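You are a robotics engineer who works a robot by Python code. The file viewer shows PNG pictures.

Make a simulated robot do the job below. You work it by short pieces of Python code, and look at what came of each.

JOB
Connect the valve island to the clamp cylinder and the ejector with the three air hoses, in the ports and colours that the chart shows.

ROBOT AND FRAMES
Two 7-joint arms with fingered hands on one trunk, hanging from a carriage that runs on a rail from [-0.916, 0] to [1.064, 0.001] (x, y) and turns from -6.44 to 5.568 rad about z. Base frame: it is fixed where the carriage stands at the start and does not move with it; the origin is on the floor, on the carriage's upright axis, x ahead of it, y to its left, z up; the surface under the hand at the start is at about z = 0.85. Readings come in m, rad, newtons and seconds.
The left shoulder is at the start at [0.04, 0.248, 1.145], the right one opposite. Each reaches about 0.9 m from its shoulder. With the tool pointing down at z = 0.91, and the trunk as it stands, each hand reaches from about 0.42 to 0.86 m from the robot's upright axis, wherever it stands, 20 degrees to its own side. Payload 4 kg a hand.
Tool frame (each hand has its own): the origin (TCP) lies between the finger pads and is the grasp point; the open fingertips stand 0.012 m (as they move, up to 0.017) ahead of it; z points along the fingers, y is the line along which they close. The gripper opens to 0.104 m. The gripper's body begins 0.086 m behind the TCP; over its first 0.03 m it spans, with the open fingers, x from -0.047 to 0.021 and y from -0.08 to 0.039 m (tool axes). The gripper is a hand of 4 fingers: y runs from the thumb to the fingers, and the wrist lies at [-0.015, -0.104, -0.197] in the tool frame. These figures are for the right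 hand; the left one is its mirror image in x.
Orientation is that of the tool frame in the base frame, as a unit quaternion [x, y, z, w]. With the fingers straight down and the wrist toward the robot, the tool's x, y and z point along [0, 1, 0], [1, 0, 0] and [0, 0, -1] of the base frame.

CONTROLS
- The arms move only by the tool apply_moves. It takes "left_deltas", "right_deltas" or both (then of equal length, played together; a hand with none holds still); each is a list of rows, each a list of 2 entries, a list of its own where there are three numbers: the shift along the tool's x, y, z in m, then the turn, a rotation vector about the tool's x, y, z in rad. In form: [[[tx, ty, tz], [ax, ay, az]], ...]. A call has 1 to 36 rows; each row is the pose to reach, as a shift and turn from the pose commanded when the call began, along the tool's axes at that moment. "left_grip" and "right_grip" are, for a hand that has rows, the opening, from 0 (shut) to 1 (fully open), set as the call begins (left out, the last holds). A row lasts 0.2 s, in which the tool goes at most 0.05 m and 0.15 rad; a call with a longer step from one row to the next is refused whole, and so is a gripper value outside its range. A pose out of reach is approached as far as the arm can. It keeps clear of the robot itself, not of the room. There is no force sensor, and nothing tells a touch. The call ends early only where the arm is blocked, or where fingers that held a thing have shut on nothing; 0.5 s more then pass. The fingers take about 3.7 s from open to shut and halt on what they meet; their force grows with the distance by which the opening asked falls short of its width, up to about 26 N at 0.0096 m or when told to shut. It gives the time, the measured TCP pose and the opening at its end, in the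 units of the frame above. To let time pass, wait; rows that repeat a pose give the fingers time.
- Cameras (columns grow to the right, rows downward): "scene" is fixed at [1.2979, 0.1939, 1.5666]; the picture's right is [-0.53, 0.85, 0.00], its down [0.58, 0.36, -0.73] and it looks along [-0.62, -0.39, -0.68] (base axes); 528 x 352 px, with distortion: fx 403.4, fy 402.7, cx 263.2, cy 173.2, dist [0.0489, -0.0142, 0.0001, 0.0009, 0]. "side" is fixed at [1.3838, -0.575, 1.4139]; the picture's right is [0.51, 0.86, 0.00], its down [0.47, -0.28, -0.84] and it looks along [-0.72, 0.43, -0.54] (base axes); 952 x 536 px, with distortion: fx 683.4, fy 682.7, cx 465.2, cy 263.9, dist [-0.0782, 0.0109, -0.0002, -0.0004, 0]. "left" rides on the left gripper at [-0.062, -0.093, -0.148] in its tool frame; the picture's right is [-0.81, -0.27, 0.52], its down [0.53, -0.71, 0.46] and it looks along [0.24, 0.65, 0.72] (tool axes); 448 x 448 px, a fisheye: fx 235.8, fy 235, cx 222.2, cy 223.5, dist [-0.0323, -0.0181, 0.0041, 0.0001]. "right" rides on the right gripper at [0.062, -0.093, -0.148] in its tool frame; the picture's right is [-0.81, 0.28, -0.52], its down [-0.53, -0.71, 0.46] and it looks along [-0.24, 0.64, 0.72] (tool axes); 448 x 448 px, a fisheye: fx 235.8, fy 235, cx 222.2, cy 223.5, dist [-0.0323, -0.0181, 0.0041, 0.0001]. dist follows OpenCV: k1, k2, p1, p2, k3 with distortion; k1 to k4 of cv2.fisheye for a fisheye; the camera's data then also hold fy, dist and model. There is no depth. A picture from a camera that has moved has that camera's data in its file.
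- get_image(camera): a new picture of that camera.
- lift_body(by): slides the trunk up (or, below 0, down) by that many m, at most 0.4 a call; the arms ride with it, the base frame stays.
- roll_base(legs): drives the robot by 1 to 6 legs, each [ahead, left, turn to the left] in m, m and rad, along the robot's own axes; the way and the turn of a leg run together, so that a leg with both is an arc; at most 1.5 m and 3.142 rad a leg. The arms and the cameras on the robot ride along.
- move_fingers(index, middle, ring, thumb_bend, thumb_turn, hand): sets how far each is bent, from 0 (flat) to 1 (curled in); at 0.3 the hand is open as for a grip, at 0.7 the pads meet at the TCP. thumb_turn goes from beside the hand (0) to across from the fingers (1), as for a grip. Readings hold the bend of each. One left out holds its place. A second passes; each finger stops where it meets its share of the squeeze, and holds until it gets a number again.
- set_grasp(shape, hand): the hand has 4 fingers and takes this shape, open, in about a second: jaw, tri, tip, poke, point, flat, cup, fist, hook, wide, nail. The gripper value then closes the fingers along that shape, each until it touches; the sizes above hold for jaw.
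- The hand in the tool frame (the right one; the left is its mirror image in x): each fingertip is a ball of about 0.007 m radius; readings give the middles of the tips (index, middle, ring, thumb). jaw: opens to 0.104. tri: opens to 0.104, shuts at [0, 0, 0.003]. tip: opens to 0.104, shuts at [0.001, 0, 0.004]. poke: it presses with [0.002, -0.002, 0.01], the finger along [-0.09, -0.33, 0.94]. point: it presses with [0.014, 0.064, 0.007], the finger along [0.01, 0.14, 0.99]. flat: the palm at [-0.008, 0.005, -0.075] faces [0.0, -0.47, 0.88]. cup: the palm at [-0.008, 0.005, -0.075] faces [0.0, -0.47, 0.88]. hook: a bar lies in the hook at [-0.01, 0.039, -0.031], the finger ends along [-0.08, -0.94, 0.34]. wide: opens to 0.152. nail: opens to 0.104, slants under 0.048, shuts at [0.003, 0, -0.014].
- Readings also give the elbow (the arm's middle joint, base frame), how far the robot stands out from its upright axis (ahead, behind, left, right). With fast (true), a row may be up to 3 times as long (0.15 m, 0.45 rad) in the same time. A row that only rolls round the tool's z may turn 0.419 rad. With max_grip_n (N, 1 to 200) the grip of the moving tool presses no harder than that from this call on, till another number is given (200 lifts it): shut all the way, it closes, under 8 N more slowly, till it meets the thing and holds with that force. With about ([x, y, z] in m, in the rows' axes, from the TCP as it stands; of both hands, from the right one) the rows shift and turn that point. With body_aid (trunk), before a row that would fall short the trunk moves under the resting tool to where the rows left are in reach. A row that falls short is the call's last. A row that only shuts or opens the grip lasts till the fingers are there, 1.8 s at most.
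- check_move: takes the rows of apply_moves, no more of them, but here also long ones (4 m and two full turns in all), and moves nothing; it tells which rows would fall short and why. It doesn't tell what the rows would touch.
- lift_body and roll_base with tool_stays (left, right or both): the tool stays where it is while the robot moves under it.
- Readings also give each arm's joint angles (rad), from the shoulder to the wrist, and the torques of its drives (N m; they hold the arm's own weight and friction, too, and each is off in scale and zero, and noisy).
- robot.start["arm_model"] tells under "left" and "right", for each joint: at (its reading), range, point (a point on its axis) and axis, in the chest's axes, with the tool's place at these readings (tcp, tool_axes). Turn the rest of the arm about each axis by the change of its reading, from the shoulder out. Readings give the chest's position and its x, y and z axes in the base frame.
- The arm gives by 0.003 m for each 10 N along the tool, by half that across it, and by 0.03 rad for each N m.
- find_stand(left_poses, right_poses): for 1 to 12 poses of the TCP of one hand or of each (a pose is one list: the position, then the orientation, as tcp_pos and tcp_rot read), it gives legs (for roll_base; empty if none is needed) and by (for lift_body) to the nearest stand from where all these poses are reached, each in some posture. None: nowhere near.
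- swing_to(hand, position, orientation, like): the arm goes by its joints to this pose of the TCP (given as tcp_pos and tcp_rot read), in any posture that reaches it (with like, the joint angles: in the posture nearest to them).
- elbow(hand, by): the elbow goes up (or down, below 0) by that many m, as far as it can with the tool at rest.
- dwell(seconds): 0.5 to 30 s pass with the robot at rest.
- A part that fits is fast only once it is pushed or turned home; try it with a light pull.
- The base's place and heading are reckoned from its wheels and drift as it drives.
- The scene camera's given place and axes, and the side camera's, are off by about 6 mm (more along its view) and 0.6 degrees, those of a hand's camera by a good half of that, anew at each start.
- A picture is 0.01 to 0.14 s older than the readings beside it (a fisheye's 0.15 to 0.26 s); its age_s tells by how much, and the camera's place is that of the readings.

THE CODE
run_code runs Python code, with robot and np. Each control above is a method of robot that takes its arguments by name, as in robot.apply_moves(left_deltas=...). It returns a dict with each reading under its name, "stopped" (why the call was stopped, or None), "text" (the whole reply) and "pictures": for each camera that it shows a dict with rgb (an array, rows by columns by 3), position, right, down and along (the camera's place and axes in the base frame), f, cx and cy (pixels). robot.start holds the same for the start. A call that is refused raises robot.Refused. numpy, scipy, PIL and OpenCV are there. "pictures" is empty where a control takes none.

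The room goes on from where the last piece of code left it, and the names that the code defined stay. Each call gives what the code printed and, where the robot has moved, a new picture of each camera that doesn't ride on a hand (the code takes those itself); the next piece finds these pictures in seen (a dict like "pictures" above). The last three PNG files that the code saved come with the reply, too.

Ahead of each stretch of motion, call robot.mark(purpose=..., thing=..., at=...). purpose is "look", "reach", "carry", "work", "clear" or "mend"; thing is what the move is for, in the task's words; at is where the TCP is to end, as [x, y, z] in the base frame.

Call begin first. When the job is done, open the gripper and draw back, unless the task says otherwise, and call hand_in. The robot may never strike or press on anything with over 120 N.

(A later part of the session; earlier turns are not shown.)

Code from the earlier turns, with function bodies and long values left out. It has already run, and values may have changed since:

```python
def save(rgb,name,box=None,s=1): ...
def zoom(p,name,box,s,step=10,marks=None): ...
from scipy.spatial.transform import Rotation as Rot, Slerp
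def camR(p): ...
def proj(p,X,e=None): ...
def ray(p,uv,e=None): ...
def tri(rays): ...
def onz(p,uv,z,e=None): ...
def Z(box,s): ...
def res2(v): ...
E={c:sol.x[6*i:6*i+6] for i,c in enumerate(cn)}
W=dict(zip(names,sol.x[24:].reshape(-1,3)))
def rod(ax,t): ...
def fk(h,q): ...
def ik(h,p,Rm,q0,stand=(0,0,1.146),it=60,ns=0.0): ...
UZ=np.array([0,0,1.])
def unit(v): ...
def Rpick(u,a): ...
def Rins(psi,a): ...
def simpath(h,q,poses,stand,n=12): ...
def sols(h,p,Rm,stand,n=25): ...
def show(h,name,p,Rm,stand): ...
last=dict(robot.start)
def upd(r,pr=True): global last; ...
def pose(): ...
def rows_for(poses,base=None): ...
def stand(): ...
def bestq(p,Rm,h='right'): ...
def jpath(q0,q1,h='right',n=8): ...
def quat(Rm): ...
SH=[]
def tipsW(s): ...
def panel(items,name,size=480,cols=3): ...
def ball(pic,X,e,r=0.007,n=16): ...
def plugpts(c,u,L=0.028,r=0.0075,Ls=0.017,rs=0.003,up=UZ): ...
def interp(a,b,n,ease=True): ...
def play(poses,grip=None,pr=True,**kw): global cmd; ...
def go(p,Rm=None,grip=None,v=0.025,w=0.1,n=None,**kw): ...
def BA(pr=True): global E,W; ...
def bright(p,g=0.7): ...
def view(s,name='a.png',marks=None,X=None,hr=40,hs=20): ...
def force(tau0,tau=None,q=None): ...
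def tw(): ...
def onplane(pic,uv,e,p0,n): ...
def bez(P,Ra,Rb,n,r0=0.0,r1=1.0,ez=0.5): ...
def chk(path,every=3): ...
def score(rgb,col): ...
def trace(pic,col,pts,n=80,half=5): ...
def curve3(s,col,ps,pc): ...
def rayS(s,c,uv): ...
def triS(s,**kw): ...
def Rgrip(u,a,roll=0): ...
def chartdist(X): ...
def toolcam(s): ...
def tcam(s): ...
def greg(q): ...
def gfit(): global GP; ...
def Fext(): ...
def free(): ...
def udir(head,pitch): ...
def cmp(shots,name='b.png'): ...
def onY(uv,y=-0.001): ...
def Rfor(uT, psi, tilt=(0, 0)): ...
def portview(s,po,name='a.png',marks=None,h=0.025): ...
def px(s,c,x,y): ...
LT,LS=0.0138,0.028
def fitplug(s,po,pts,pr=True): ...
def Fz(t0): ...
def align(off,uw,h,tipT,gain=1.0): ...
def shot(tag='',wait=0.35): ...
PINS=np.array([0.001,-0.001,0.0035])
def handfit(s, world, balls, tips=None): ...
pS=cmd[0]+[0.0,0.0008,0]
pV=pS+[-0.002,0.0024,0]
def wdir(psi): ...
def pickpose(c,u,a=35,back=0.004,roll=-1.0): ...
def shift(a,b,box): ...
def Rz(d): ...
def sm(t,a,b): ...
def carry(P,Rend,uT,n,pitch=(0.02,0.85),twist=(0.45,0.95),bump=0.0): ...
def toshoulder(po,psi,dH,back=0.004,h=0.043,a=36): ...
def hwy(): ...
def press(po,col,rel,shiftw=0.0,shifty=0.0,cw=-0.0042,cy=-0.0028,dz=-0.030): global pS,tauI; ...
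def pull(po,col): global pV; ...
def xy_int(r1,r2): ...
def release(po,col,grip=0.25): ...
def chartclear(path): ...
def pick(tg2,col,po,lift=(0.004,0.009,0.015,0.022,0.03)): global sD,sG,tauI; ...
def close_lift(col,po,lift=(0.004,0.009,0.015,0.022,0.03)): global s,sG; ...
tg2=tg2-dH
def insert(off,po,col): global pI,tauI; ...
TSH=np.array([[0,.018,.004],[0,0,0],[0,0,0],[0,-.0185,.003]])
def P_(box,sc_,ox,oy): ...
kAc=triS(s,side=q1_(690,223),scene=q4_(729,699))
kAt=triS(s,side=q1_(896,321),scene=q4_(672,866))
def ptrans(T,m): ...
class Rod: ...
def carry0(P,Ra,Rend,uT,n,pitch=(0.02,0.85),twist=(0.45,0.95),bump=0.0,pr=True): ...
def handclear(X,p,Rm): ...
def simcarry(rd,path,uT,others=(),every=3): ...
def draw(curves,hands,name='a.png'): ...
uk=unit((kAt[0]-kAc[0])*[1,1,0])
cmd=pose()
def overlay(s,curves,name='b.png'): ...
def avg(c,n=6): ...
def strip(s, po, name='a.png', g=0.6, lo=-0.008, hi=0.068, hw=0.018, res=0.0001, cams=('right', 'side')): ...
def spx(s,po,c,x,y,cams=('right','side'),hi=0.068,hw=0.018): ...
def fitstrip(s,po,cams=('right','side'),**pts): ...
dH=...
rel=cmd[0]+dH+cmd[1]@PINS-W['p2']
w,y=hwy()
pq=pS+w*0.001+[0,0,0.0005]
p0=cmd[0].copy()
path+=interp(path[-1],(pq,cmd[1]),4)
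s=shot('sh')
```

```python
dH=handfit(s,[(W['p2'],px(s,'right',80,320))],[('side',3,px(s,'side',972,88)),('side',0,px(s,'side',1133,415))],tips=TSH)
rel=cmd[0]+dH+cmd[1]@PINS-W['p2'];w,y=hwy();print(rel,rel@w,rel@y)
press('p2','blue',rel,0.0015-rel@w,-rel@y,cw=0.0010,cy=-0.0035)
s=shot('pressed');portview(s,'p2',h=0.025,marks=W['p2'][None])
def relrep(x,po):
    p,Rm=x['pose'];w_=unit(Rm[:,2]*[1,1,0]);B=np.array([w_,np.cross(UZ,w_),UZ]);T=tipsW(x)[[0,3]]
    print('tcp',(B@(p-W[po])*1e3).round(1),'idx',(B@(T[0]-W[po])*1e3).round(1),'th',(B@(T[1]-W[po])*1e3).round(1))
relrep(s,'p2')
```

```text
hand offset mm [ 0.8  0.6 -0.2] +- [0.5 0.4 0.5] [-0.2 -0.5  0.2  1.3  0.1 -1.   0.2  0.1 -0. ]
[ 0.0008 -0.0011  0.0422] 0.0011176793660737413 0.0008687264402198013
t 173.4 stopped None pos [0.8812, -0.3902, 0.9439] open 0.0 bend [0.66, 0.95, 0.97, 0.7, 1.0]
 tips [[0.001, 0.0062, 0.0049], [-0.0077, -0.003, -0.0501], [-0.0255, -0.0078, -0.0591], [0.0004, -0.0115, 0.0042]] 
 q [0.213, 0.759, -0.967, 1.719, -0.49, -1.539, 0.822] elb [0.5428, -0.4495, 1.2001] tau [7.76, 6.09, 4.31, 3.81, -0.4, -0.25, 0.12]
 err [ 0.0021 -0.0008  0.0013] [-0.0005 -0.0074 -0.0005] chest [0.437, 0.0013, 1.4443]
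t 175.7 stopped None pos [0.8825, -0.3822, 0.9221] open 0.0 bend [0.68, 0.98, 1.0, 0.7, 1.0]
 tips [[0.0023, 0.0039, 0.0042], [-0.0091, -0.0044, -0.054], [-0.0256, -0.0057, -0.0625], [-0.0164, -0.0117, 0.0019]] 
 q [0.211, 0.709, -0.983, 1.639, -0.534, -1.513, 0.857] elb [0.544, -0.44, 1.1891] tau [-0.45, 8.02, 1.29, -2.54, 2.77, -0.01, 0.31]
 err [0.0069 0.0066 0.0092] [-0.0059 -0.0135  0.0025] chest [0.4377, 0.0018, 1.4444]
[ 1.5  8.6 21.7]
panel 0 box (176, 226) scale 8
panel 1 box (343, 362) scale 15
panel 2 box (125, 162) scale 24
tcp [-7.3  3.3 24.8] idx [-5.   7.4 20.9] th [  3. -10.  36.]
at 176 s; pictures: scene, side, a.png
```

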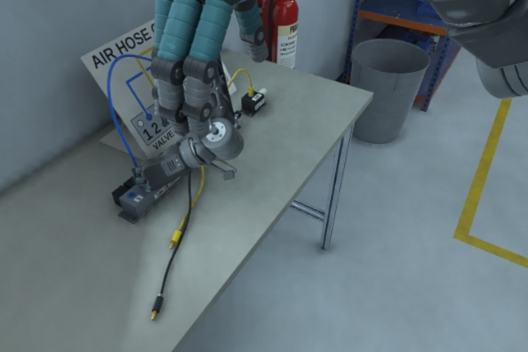

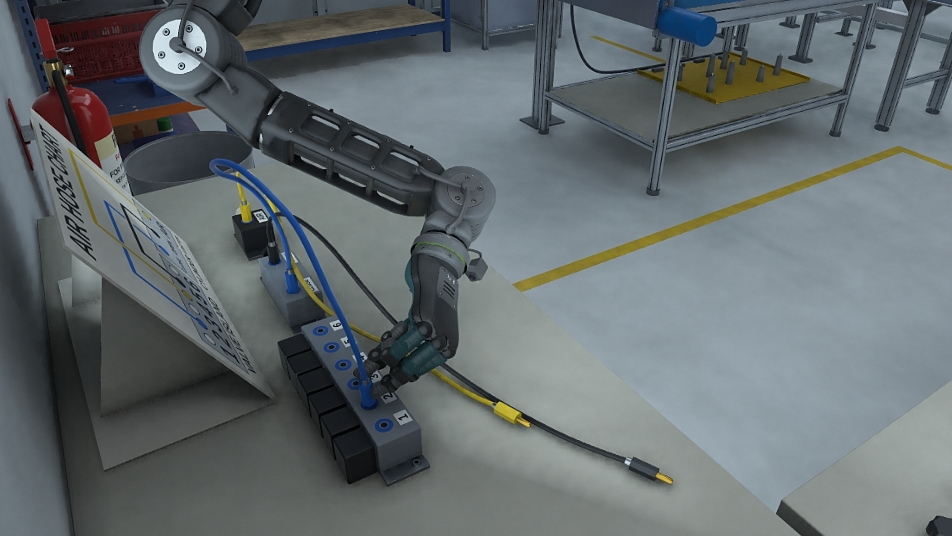

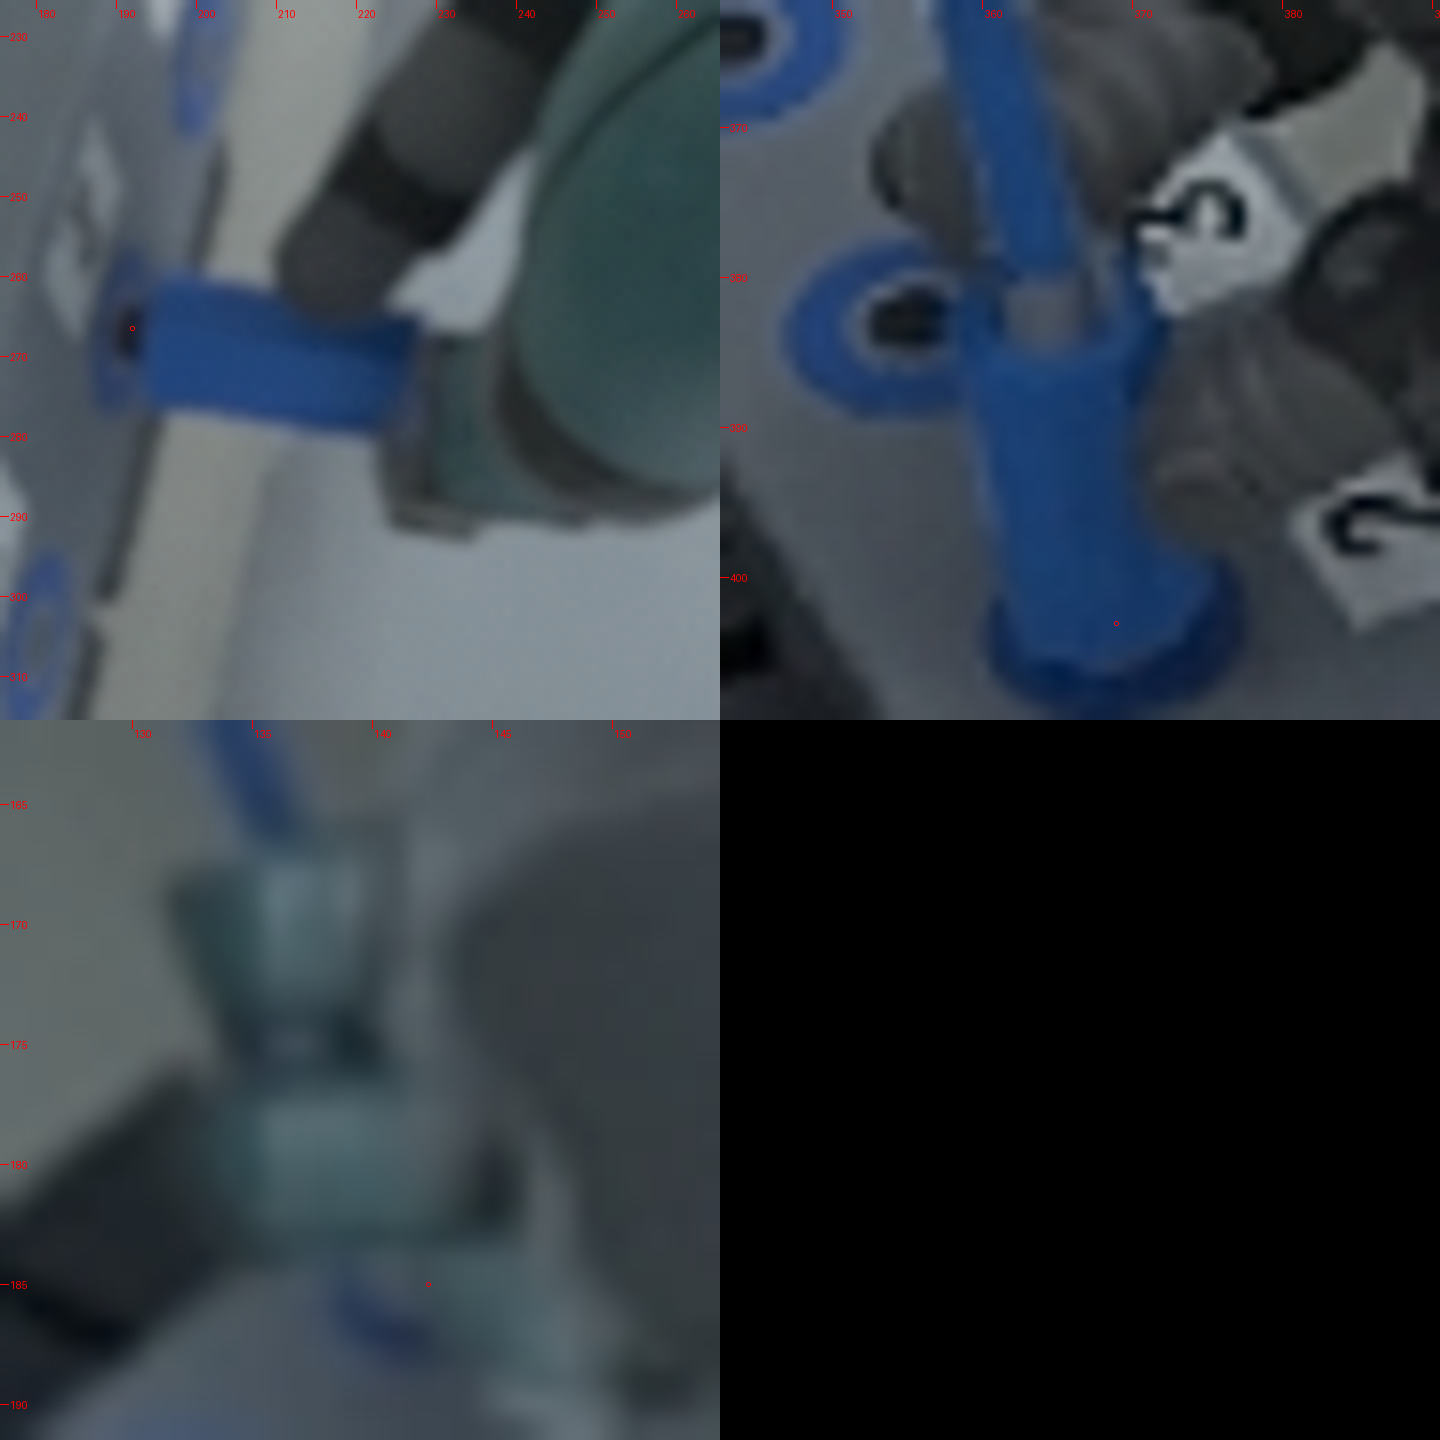

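```python
from scipy.optimize import lsq_linear
def JJ(q):
    x,R_,pts,axs=fk('right',q);return np.c_[np.cross(axs,x-pts),axs].T
t0=np.array([8.65,5.75,4.85,4.95,-0.97,-0.2,0.05]);b0=np.array([0.0004,0.0005,0.0004,0,-0.0028,0.0003])
D=[([0.216,0.726,-1.007,1.634,-0.541,-1.494,0.815],[4.55,4.82,2.05,3.57,0.7,0.37,0.23],[0.0023,-0.0006,0.0038,-0.0064,-0.004,0.0013]),
([0.208,0.695,-0.976,1.63,-0.543,-1.517,0.85],[2.04,5.46,1.8,-0.72,2.35,1.23,0.52],[0.0036,0.0027,0.0088,-0.0089,-0.0127,-0.0027]),
([0.211,0.709,-0.983,1.639,-0.534,-1.513,0.857],[-0.45,8.02,1.29,-2.54,2.77,-0.01,0.31],[0.0069,0.0066,0.0092,-0.0059,-0.0135,0.0025])]
G=np.array([[1,0,0],[1,0,0],[0,1,0],[0,1,0],[0,0,1],[0,0,1],[0,0,1.]])
A=[];b=[];wt=1/np.array([.0007]*3+[.0025]*3)
for q,t,e in D:
    J=JJ(np.array(q));A.append((J*-(np.array(t)-t0))@G*wt[:,None]);b.append((np.array(e)-b0)*wt)
    F=np.linalg.lstsq((J[:3].T)/np.array([.6,.6,.4,.4,.15,.15,.15])[:,None],-(np.array(t)-t0)/np.array([.6,.6,.4,.4,.15,.15,.15]),rcond=None)[0];print('F',F.round(1),'res',(J[:3].T@F+np.array(t)-t0).round(2))
so=lsq_linear(np.vstack(A),np.concatenate(b),bounds=(0,1));cj=G@so.x;print(1/cj,so.fun.round(1))
for nm,q in (('now',D[1][0]),('air',SH[59]['q']),('open',SH[46]['q']),('close',SH[36]['q'])):
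    J=JJ(np.array(q));Cm=J[:3]@np.diag(cj)@J[:3].T;Rm=fk('right',np.array(q))[1];w_=unit(Rm[:,2]*[1,1,0]);B=np.array([w_,np.cross(UZ,w_),UZ]);print(nm,'mm/N in (w,y,z)\n',(B@Cm@B.T*1e3).round(2))
s['sh']=dict(right=px(s,'right',120,330)-proj(s['right'],W['p2'],E['right'])[0]);strip(s,'p2')
```

```text
F [ 1.6 -0.4  8.4] res [ 0.14  0.39 -0.25  0.08 -0.01  0.02 -0.01]
F [-3.4  5.  22.1] res [ 0.61 -0.33  0.34  0.01  0.17 -0.07  0.05]
F [ 1.3  8.9 22. ] res [ 0.52 -0.19  0.17 -0.    0.12 -0.05  0.03]
[4866.8748 4866.8748  564.4608  564.4608  243.1946  243.1946  243.1946] [ 0.8  0.4  0.   1.1 -3.2 -1.   0.9 -1.7 -2.6  1.6 -2.7  2.  -1.3 -4.2 -2.   2.5 -4.2  2.2]
now mm/N in (w,y,z)
 [[ 0.51 -0.03  0.06]
 [-0.03  0.33  0.22]
 [ 0.06  0.22  0.35]]
air mm/N in (w,y,z)
 [[ 0.24 -0.24  0.22]
 [-0.24  0.52  0.07]
 [ 0.22  0.07  0.64]]
open mm/N in (w,y,z)
 [[ 0.31 -0.28  0.22]
 [-0.28  0.49  0.09]
 [ 0.22  0.09  0.74]]
close mm/N in (w,y,z)
 [[ 0.49 -0.3   0.16]
 [-0.3   0.39  0.2 ]
 [ 0.16  0.2   0.66]]
at 176 s; pictures: a.png
```

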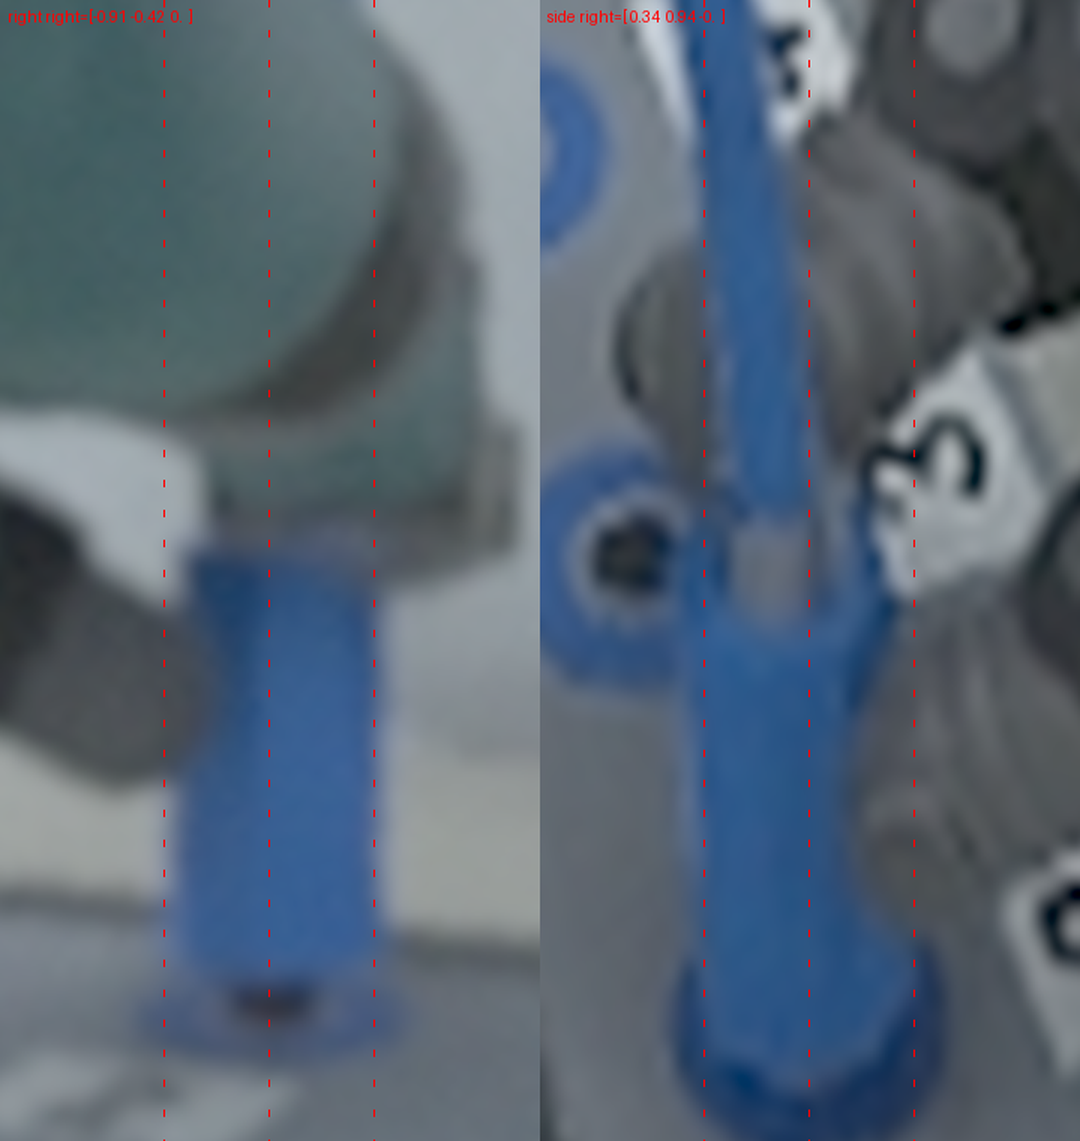

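```python
robot.mark(purpose='mend',thing='regrip the shoulder of the blue plug in port 2',at=pS.round(3).tolist())
w,y=hwy();pq=pS+w*0.001-y*0.001+[0,0,-0.0005];p0=cmd[0].copy()
path=[(p0+[0,0,z]+y*k,cmd[1]) for z,k in ((0.007,0.002),(0.011,0.003),(0.014,0.003))]
path+=interp(path[-1],(pq,cmd[1]),4)
play(path,grip=0.2);free();tauI=t0
s=shot('sh',0.1);relrep(s,'p2');sA=s
robot.mark(purpose='work',thing='press the blue plug home in port 2',at=(pS+[0,0,-0.009]).round(3).tolist())
play([cmd],grip=0.0,max_grip_n=11)
s=shot('pinch',0.1);relrep(s,'p2');print(Fz(tauI));sB=s
def pp(z,cy_,cw_): return (pS+[0,0,z*1e-3]+y*cy_*1e-3+w*cw_*1e-3,cmd[1])
play([pp(-2.5,-1,1),pp(-5,-1.3,0.9),pp(-8,-2.6,0.5),pp(-11,-4,0),pp(-13,-5,-0.4)])
s=shot('press1',0.2);relrep(s,'p2');print(Fz(tauI))
def seq(shots,po,name='a.png'):
    panel([(bright(x[c],0.65),proj(x[c],W[po]+[0,0,0.025],E[c])[0],hh) for c,hh in (('right',40),('side',24)) for x in shots],name,cols=len(shots))
seq([sA,sB,s],'p2')
```

```text
t 178.0 stopped None pos [0.8797, -0.3905, 0.9408] open 0.0218 bend [0.61, 0.93, 0.95, 0.62, 1.0]
 tips [[-0.0004, 0.0181, 0.0042], [-0.0083, -0.0039, -0.0465], [-0.0246, -0.007, -0.0565], [0.0002, -0.0195, 0.0031]] 
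 q [0.202, 0.754, -0.956, 1.716, -0.497, -1.534, 0.819] elb [0.5411, -0.4535, 1.1967] tau [9.12, 5.71, 4.9, 5.05, -0.88, -0.26, 0.02]
 err [ 0.0016 -0.0017 -0.0016] [ 0.0004 -0.0017 -0.0018] chest [0.4368, 0.0013, 1.4443]
tcp [ 1.   0.7 43.5] idx [ 5.6 18.7 42.7] th [  2.4 -18.7  40.2]
t 179.7 stopped None pos [0.8791, -0.3884, 0.9422] open 0.0 bend [0.66, 0.95, 0.98, 0.7, 1.0]
 tips [[0.0012, 0.0075, 0.0043], [-0.0091, -0.004, -0.0506], [-0.0259, -0.0071, -0.0592], [0.0006, -0.0084, 0.0041]] 
 q [0.202, 0.752, -0.956, 1.717, -0.499, -1.538, 0.817] elb [0.5411, -0.4535, 1.1967] tau [8.02, 6.42, 4.28, 4.15, -0.45, -0.14, 0.1]
 err [ 0.001   0.0004 -0.0002] [-0.0016 -0.0022  0.    ] chest [0.4368, 0.0013, 1.4443]
tcp [-1.1  0.  44.9] idx [ 2.1  7.6 42. ] th [ 1.5 -8.3 41.4]
[0.  1.  2.9]
t 181.3 stopped None pos [0.8795, -0.3871, 0.9354] open 0.0 bend [0.64, 0.98, 1.0, 0.7, 1.0]
 tips [[0.0016, 0.0092, 0.0047], [-0.009, -0.0024, -0.0547], [-0.0247, -0.0049, -0.0635], [-0.0048, -0.0082, 0.0036]] 
 q [0.199, 0.737, -0.963, 1.695, -0.52, -1.534, 0.833] elb [0.5429, -0.4467, 1.1974] tau [2.69, 4.1, 1.7, 1.82, 1.61, 0.59, 0.29]
 err [0.0053 0.0002 0.0055] [-0.0069 -0.0109 -0.002 ] chest [0.4374, 0.001, 1.4444]
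tcp [-2.4  0.4 38.1] idx [ 1.1  9.7 34.9] th [ 2.8 -8.2 39.3]
[ 0.7  1.2 14.2]
panel 0 box (159, 221) scale 6
panel 1 box (158, 222) scale 6
panel 2 box (164, 222) scale 6
panel 3 box (343, 362) scale 10
panel 4 box (343, 362) scale 10
panel 5 box (343, 362) scale 10
at 182 s; pictures: scene, side, a.png
```

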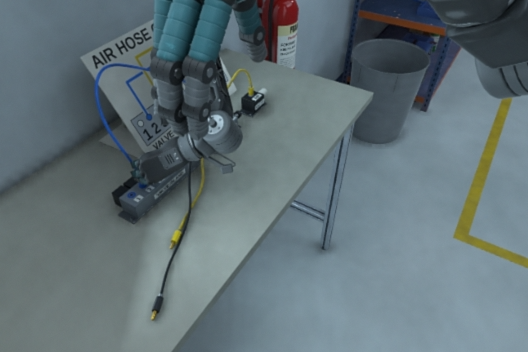

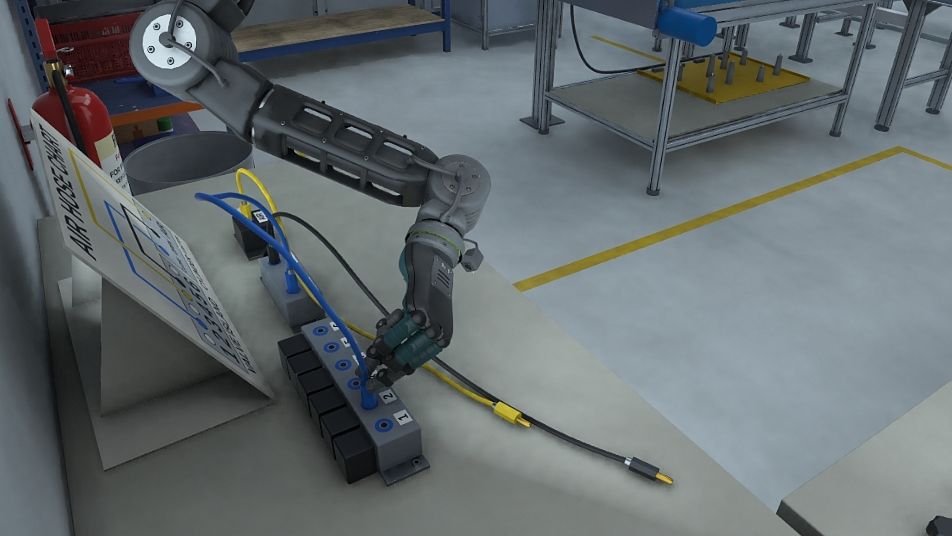

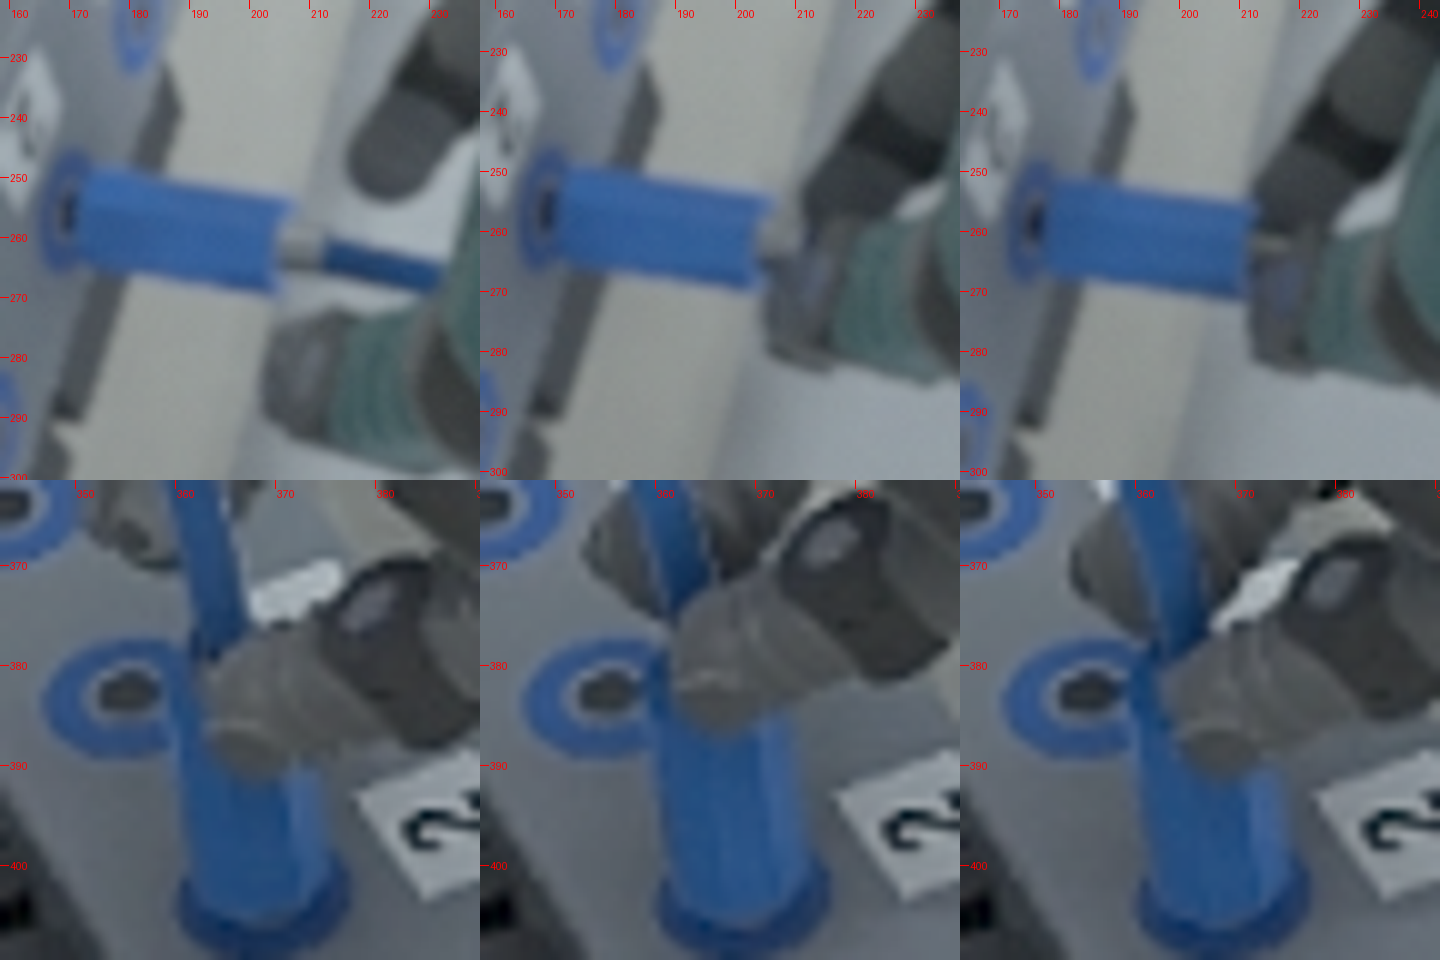

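```python
sA=s
play([pp(-13.5,-5.3,-0.4),pp(-15.5,-6.2,-0.6),pp(-17.5,-7.2,-0.8),pp(-19,-8,-1.0)],grip=0.0,max_grip_n=16)
s=shot('press2',0.2);relrep(s,'p2');print(Fz(tauI));seq([sB,sA,s],'p2')
```

```text
t 183.7 stopped None pos [0.8772, -0.3845, 0.9314] open 0.0 bend [0.64, 1.0, 1.0, 0.7, 1.0]
 tips [[0.0016, 0.0092, 0.0047], [-0.0086, -0.0017, -0.0592], [-0.0257, -0.0043, -0.0665], [-0.0055, -0.0061, 0.0031]] 
 q [0.195, 0.73, -0.967, 1.682, -0.532, -1.527, 0.845] elb [0.5417, -0.4461, 1.1948] tau [0.44, 4.26, 0.8, 0.6, 2.16, 0.31, 0.25]
 err [0.006  0.0021 0.0075] [-0.0049 -0.0186  0.0019] chest [0.4376, 0.001, 1.4445]
tcp [-4.9 -1.9 34.1] idx [-1.5  7.4 30.9] th [ 0.4 -8.6 36.2]
[ 2.7  2.3 16.5]
panel 0 box (158, 222) scale 6
panel 1 box (164, 222) scale 6
panel 2 box (170, 223) scale 6
panel 3 box (343, 362) scale 10
panel 4 box (343, 362) scale 10
panel 5 box (343, 362) scale 10
at 184 s; pictures: scene, side, a.png
```

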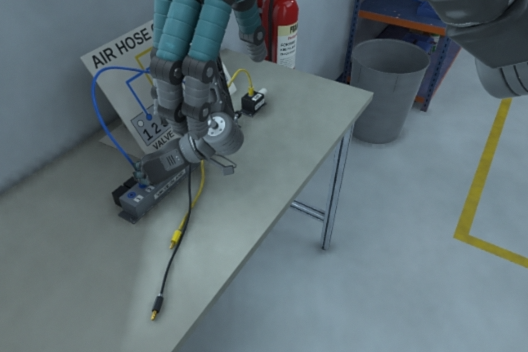

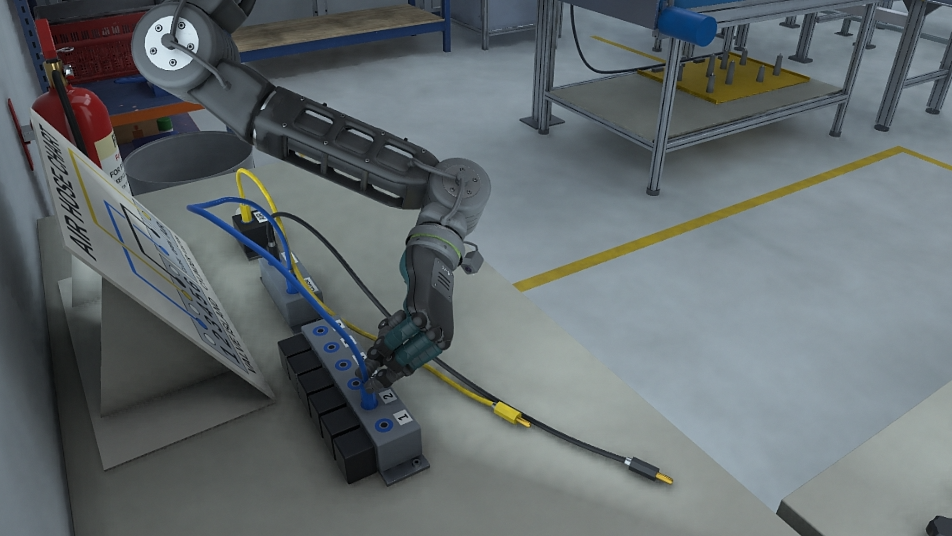

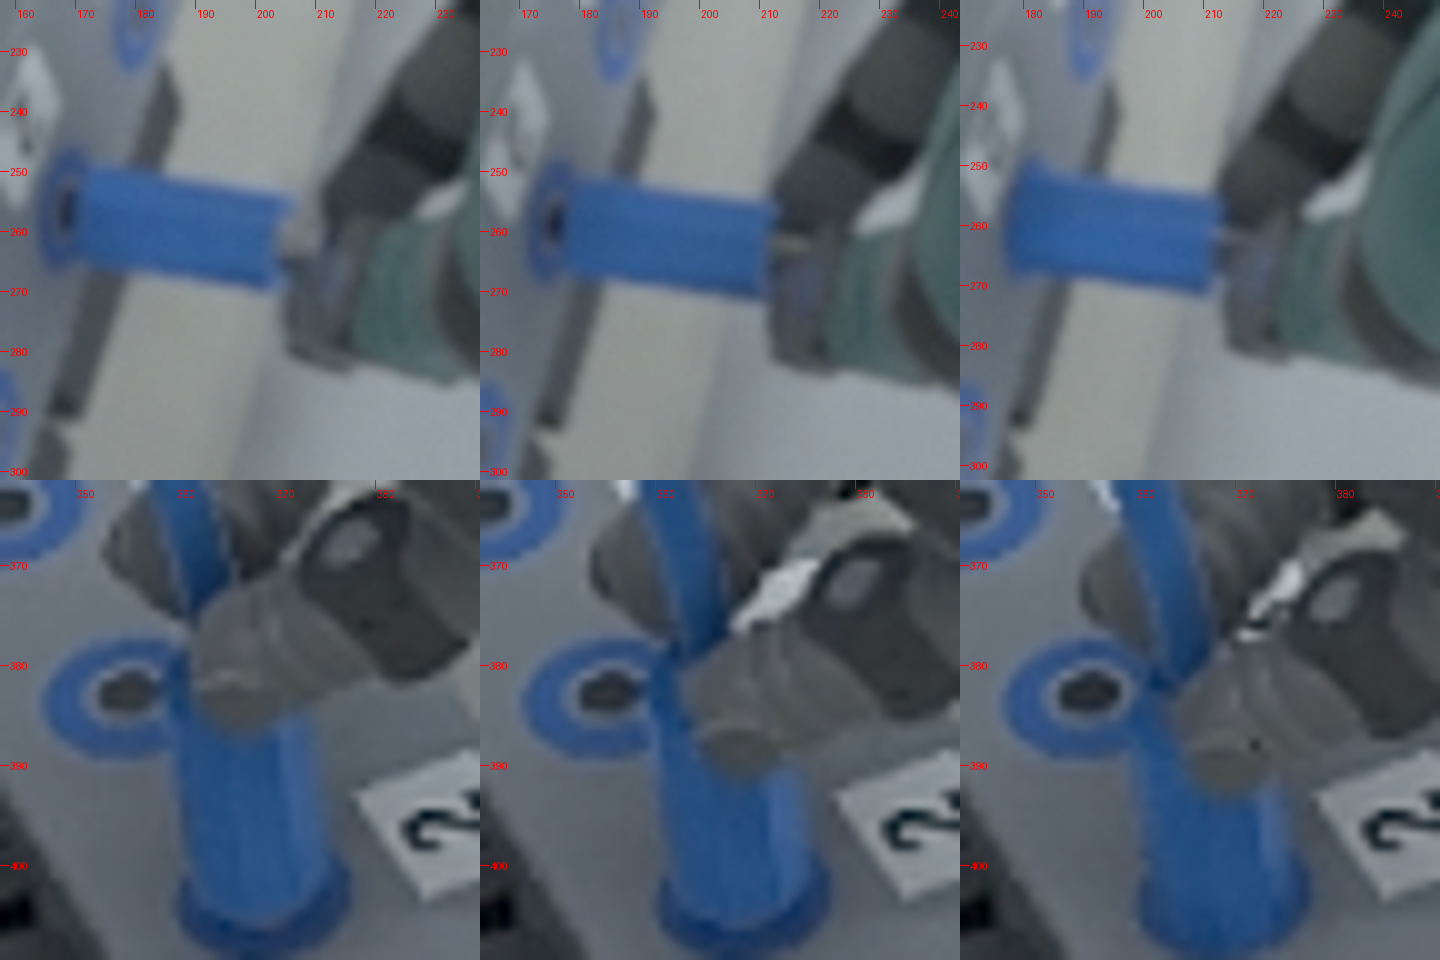

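```python
sA=s
def pull2(po,col,top=-4):
    global pV
    robot.mark(purpose='work',thing='light pull on the %s hose in %s'%(col,po),at=pp(top,0,0)[0].round(3).tolist())
    play(interp(cmd,pp(-8,-0.8,-0.3),3,False)+[pp(-6,-0.1,-0.3),pp(top,0.8,-0.3)],grip=0.0,max_grip_n=11);print(Fz(tauI))
pull2('port 2','blue')
s=shot('pull',0.2);relrep(s,'p2');seq([sB,sA,s],'p2');strip(s,'p2','b.png')
```

```text
t 185.2 stopped None pos [0.8786, -0.3878, 0.9354] open 0.0 bend [0.65, 1.0, 1.0, 0.7, 1.0]
 tips [[0.004, 0.0092, 0.0068], [-0.0086, -0.0017, -0.0592], [-0.0257, -0.0043, -0.0665], [-0.0032, -0.0068, 0.0034]] 
 q [0.201, 0.74, -0.955, 1.698, -0.504, -1.525, 0.82] elb [0.5427, -0.4512, 1.1952] tau [10.59, 7.91, 6.34, 5.32, -1.86, -0.69, -0.2]
 err [-0.0014 -0.0002 -0.0035] [ 0.001  -0.0024  0.0001] chest [0.4357, 0.0012, 1.4451]
[-0.4  1.7 -4.4]
tcp [-1.7 -0.5 38.1] idx [ 2.   9.  31.6] th [ 2.6 -7.5 38.2]
panel 0 box (158, 222) scale 6
panel 1 box (170, 223) scale 6
panel 2 box (164, 222) scale 6
panel 3 box (343, 362) scale 10
panel 4 box (343, 362) scale 10
panel 5 box (343, 362) scale 10
at 186 s; pictures: scene, side, a.png, b.png
```

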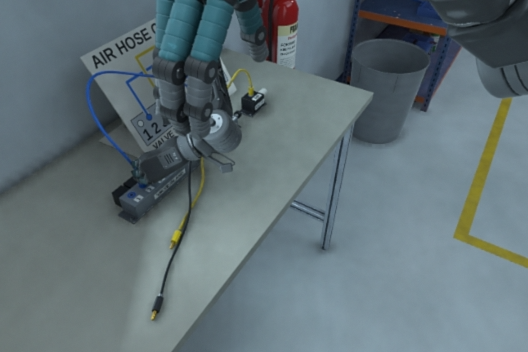

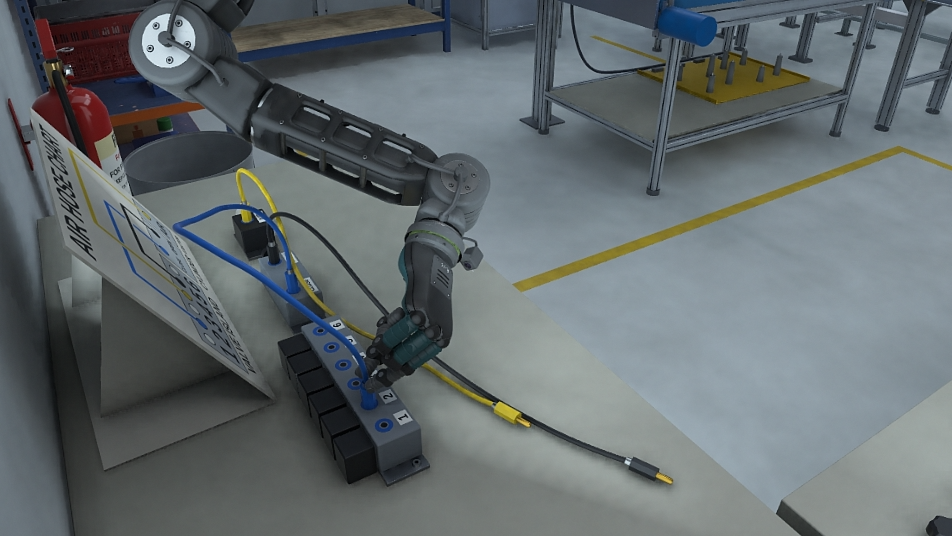

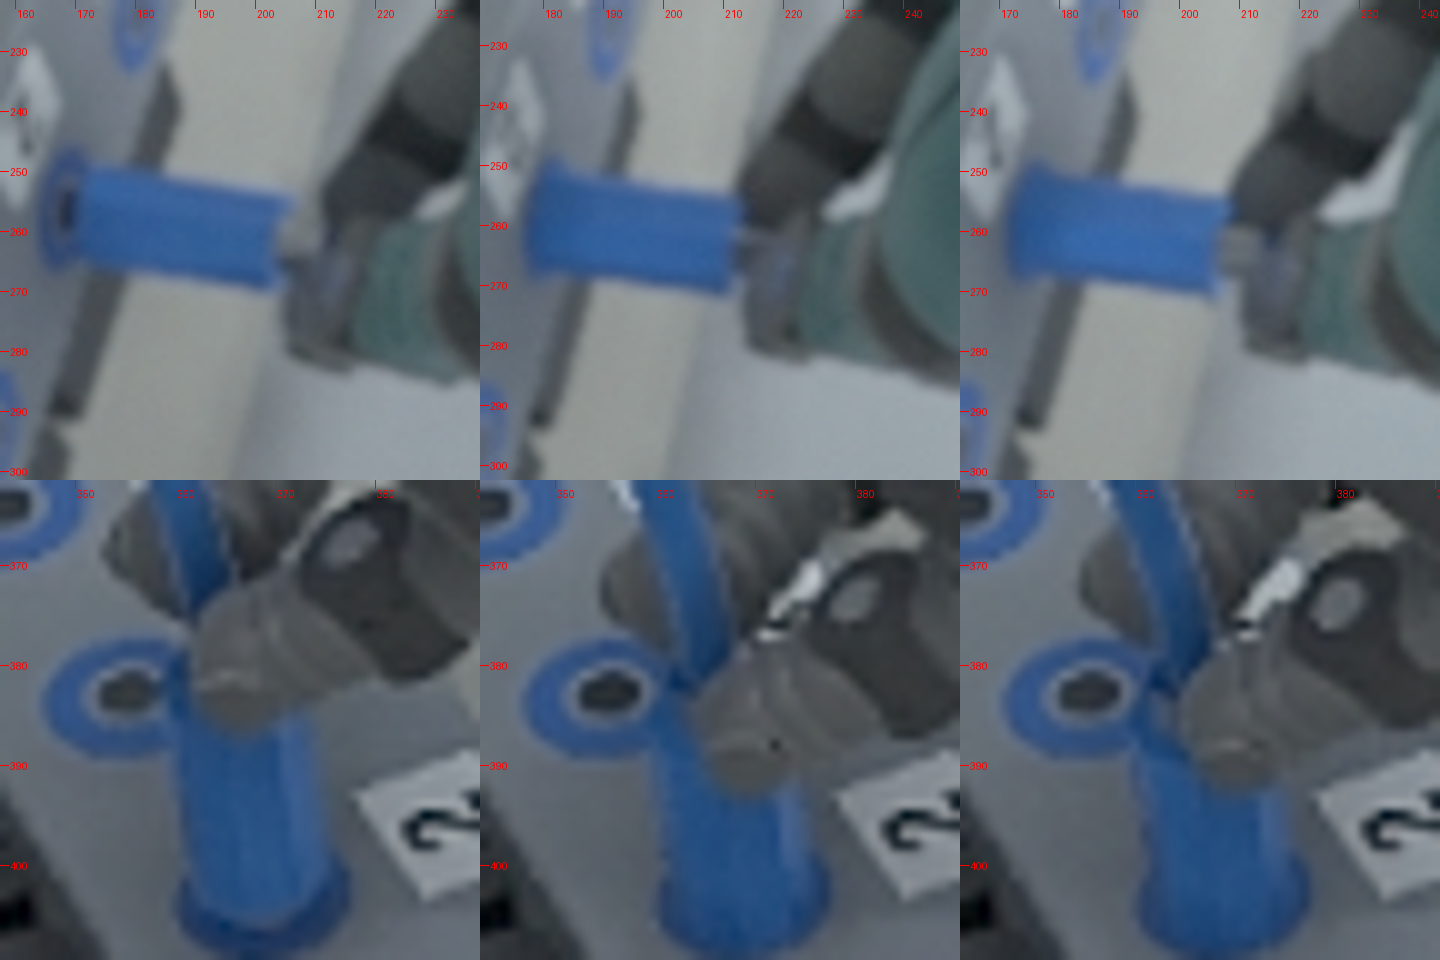

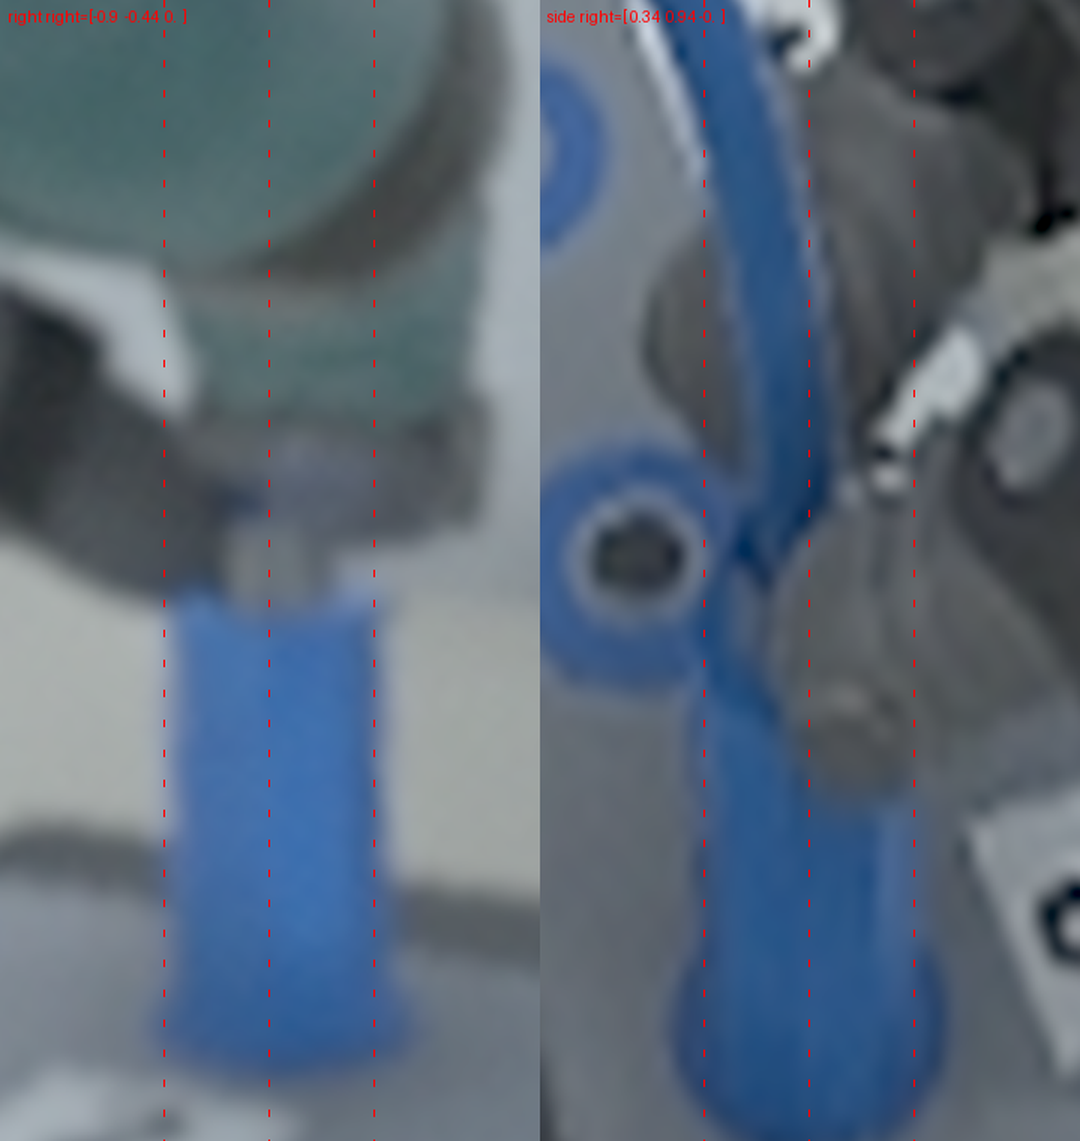

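```python
def release2(po,col,grip=0.25):
    p1=pp(-7.5,0,0)[0]
    robot.mark(purpose='clear',thing='%s plug in %s'%(col,po),at=(p1-w*0.04).round(3).tolist())
    play([(p1,cmd[1])]*2,grip=grip,pr=False);return p1
tk,Rk_=pickpose(kAc[0],uk);dK=np.array([0.002,0.001,0.0])
pe=tk-dK+[0,0,0.021];p1=pp(-7.5,0,0)[0]
print(Rot.from_matrix(cmd[1].T@Rk_).magnitude())
path=bez([p1,p1-w*0.11+[0,0,0.01],pe+[-0.03,-0.02,0.10],pe],cmd[1],Rk_,24,0.07,0.95,ez=0.4)
if chk(path,3):
    release2('port 2','blue')
    robot.mark(purpose='reach',thing='free plug of the black hose',at=tk.round(3).tolist())
    play(path,grip=0.25)
    s=shot('preK');view(s,'a.png',marks=np.r_[[kAc[0],kAt[0]],tipsW(s)[[0,3]]],X=kAc[0]+UZ*0.011,hr=40,hs=30)
```

```text
1.7734598202479717
max step 0.017329745883130264 0.10299214430073222
[ 0.884 -0.359  0.939] cam [ 0.804 -0.195  0.972] wr [ 0.785 -0.201  1.062]
[ 0.899 -0.323  0.943] cam [ 0.831 -0.159  0.998] wr [ 0.799 -0.179  1.082]
[ 0.926 -0.285  0.948] cam [ 0.868 -0.128  1.028] wr [ 0.823 -0.16   1.101]
[ 0.963 -0.249  0.949] cam [ 0.911 -0.106  1.055] wr [ 0.85  -0.146  1.112]
[ 1.002 -0.219  0.942] cam [ 0.949 -0.096  1.071] wr [ 0.876 -0.138  1.108]
[ 1.034 -0.197  0.926] cam [ 0.975 -0.097  1.071] wr [ 0.893 -0.135  1.089]
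[ 1.055 -0.184  0.904] cam [ 0.988 -0.104  1.057] wr [ 0.902 -0.136  1.058]
[ 1.066 -0.177  0.88 ] cam [ 0.995 -0.104  1.035] wr [ 0.908 -0.133  1.031]
every row is in reach
t 192.5 stopped None pos [1.0689, -0.1779, 0.88] open 0.0251 bend [0.59, 0.93, 0.95, 0.61, 1.0]
 tips [[0.0002, 0.0211, 0.0034], [-0.0089, -0.0037, -0.0464], [-0.0249, -0.0076, -0.0551], [0.0009, -0.0223, 0.0033]] 
 q [0.356, 0.148, -0.644, 1.084, -0.56, -0.955, 2.241] elb [0.6103, -0.2786, 1.1479] tau [13.25, -1.08, 2.19, 6.81, -0.67, 0.16, -0.04]
 err [ 0.0025 -0.0011  0.0001] [-0.0019 -0.0033 -0.0019] chest [0.4347, 0.0022, 1.4454]
panel 0 box (172, 230) scale 6
panel 1 box (615, 431) scale 8
panel 2 box (126, 271) scale 8
at 193 s; pictures: scene, side, a.png
```

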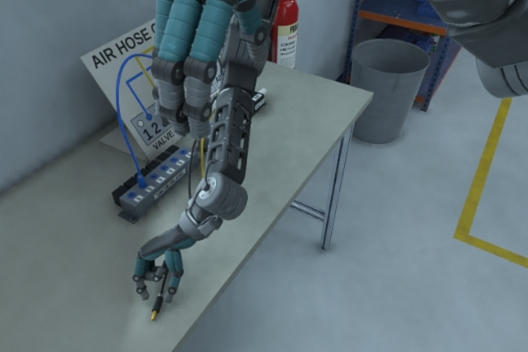

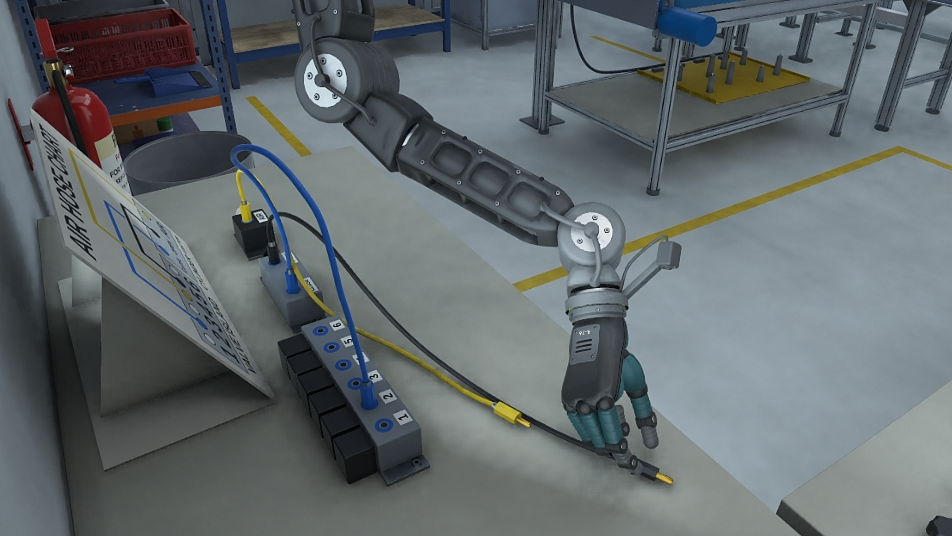

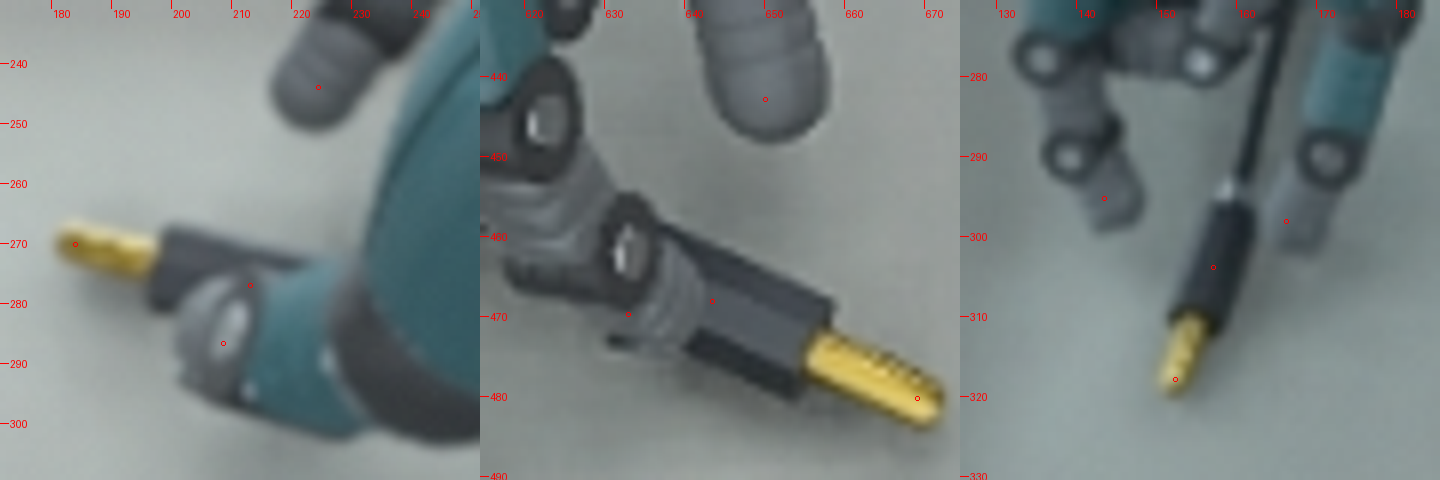

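```python
s['bx']=dict(right=(172,230,6,0,0),side=(615,431,8,480,0),scene=(126,271,8,960,0))
d=handfit(s,[(kAc[0]+uk*(0.014+LT),px(s,'right',74,245)),(kAc[0]+uk*0.014,px(s,'right',160,266))],[('side',3,px(s,'side',772,90)),('side',0,px(s,'side',652,310)),('scene',3,px(s,'scene',1296,222)),('scene',0,px(s,'scene',1112,201))])
print('in plug axes',d@uk,d@Rk_[:,1],d[2]);print(tk,tg2)
for i in (38,39,48,49): print(SH[i]['tag'],SH[i]['pose'][0])
J=JJ(np.array(last['right_joint angles']));Cm=J[:3]@np.diag(cj)@J[:3].T;print((Cm*1e3).round(2))
J=JJ(SH[49]['q']);Cm=J[:3]@np.diag(cj)@J[:3].T;print((Cm*1e3).round(2))
```

```text
hand offset mm [2.8 0.4 1. ] +- [0.3 0.3 0.4] [ 1.4 -0.8  1.1 -0.8  1.   0.1 -3.  -0.8 -1.6  0.4 -1.  -0.1  0.7  0.1  0.2]
in plug axes 0.0027041050584755873 0.0007934807491474146 0.0009781720415157305
[ 1.0684 -0.1758  0.8589] [ 0.2511 -0.3407  0.8579]
above kB [ 0.3466 -0.1902  0.8812]
down kB [ 0.3519 -0.1913  0.8616]
above yB [ 0.2532 -0.3428  0.8811]
down [ 0.2531 -0.3414  0.8619]
[[0.24 0.04 0.29]
 [0.04 0.66 0.15]
 [0.29 0.15 0.46]]
[[ 0.35 -0.01  0.04]
 [-0.01  0.34  0.07]
 [ 0.04  0.07  0.22]]
at 193 s; pictures: none, as the robot has not moved
```

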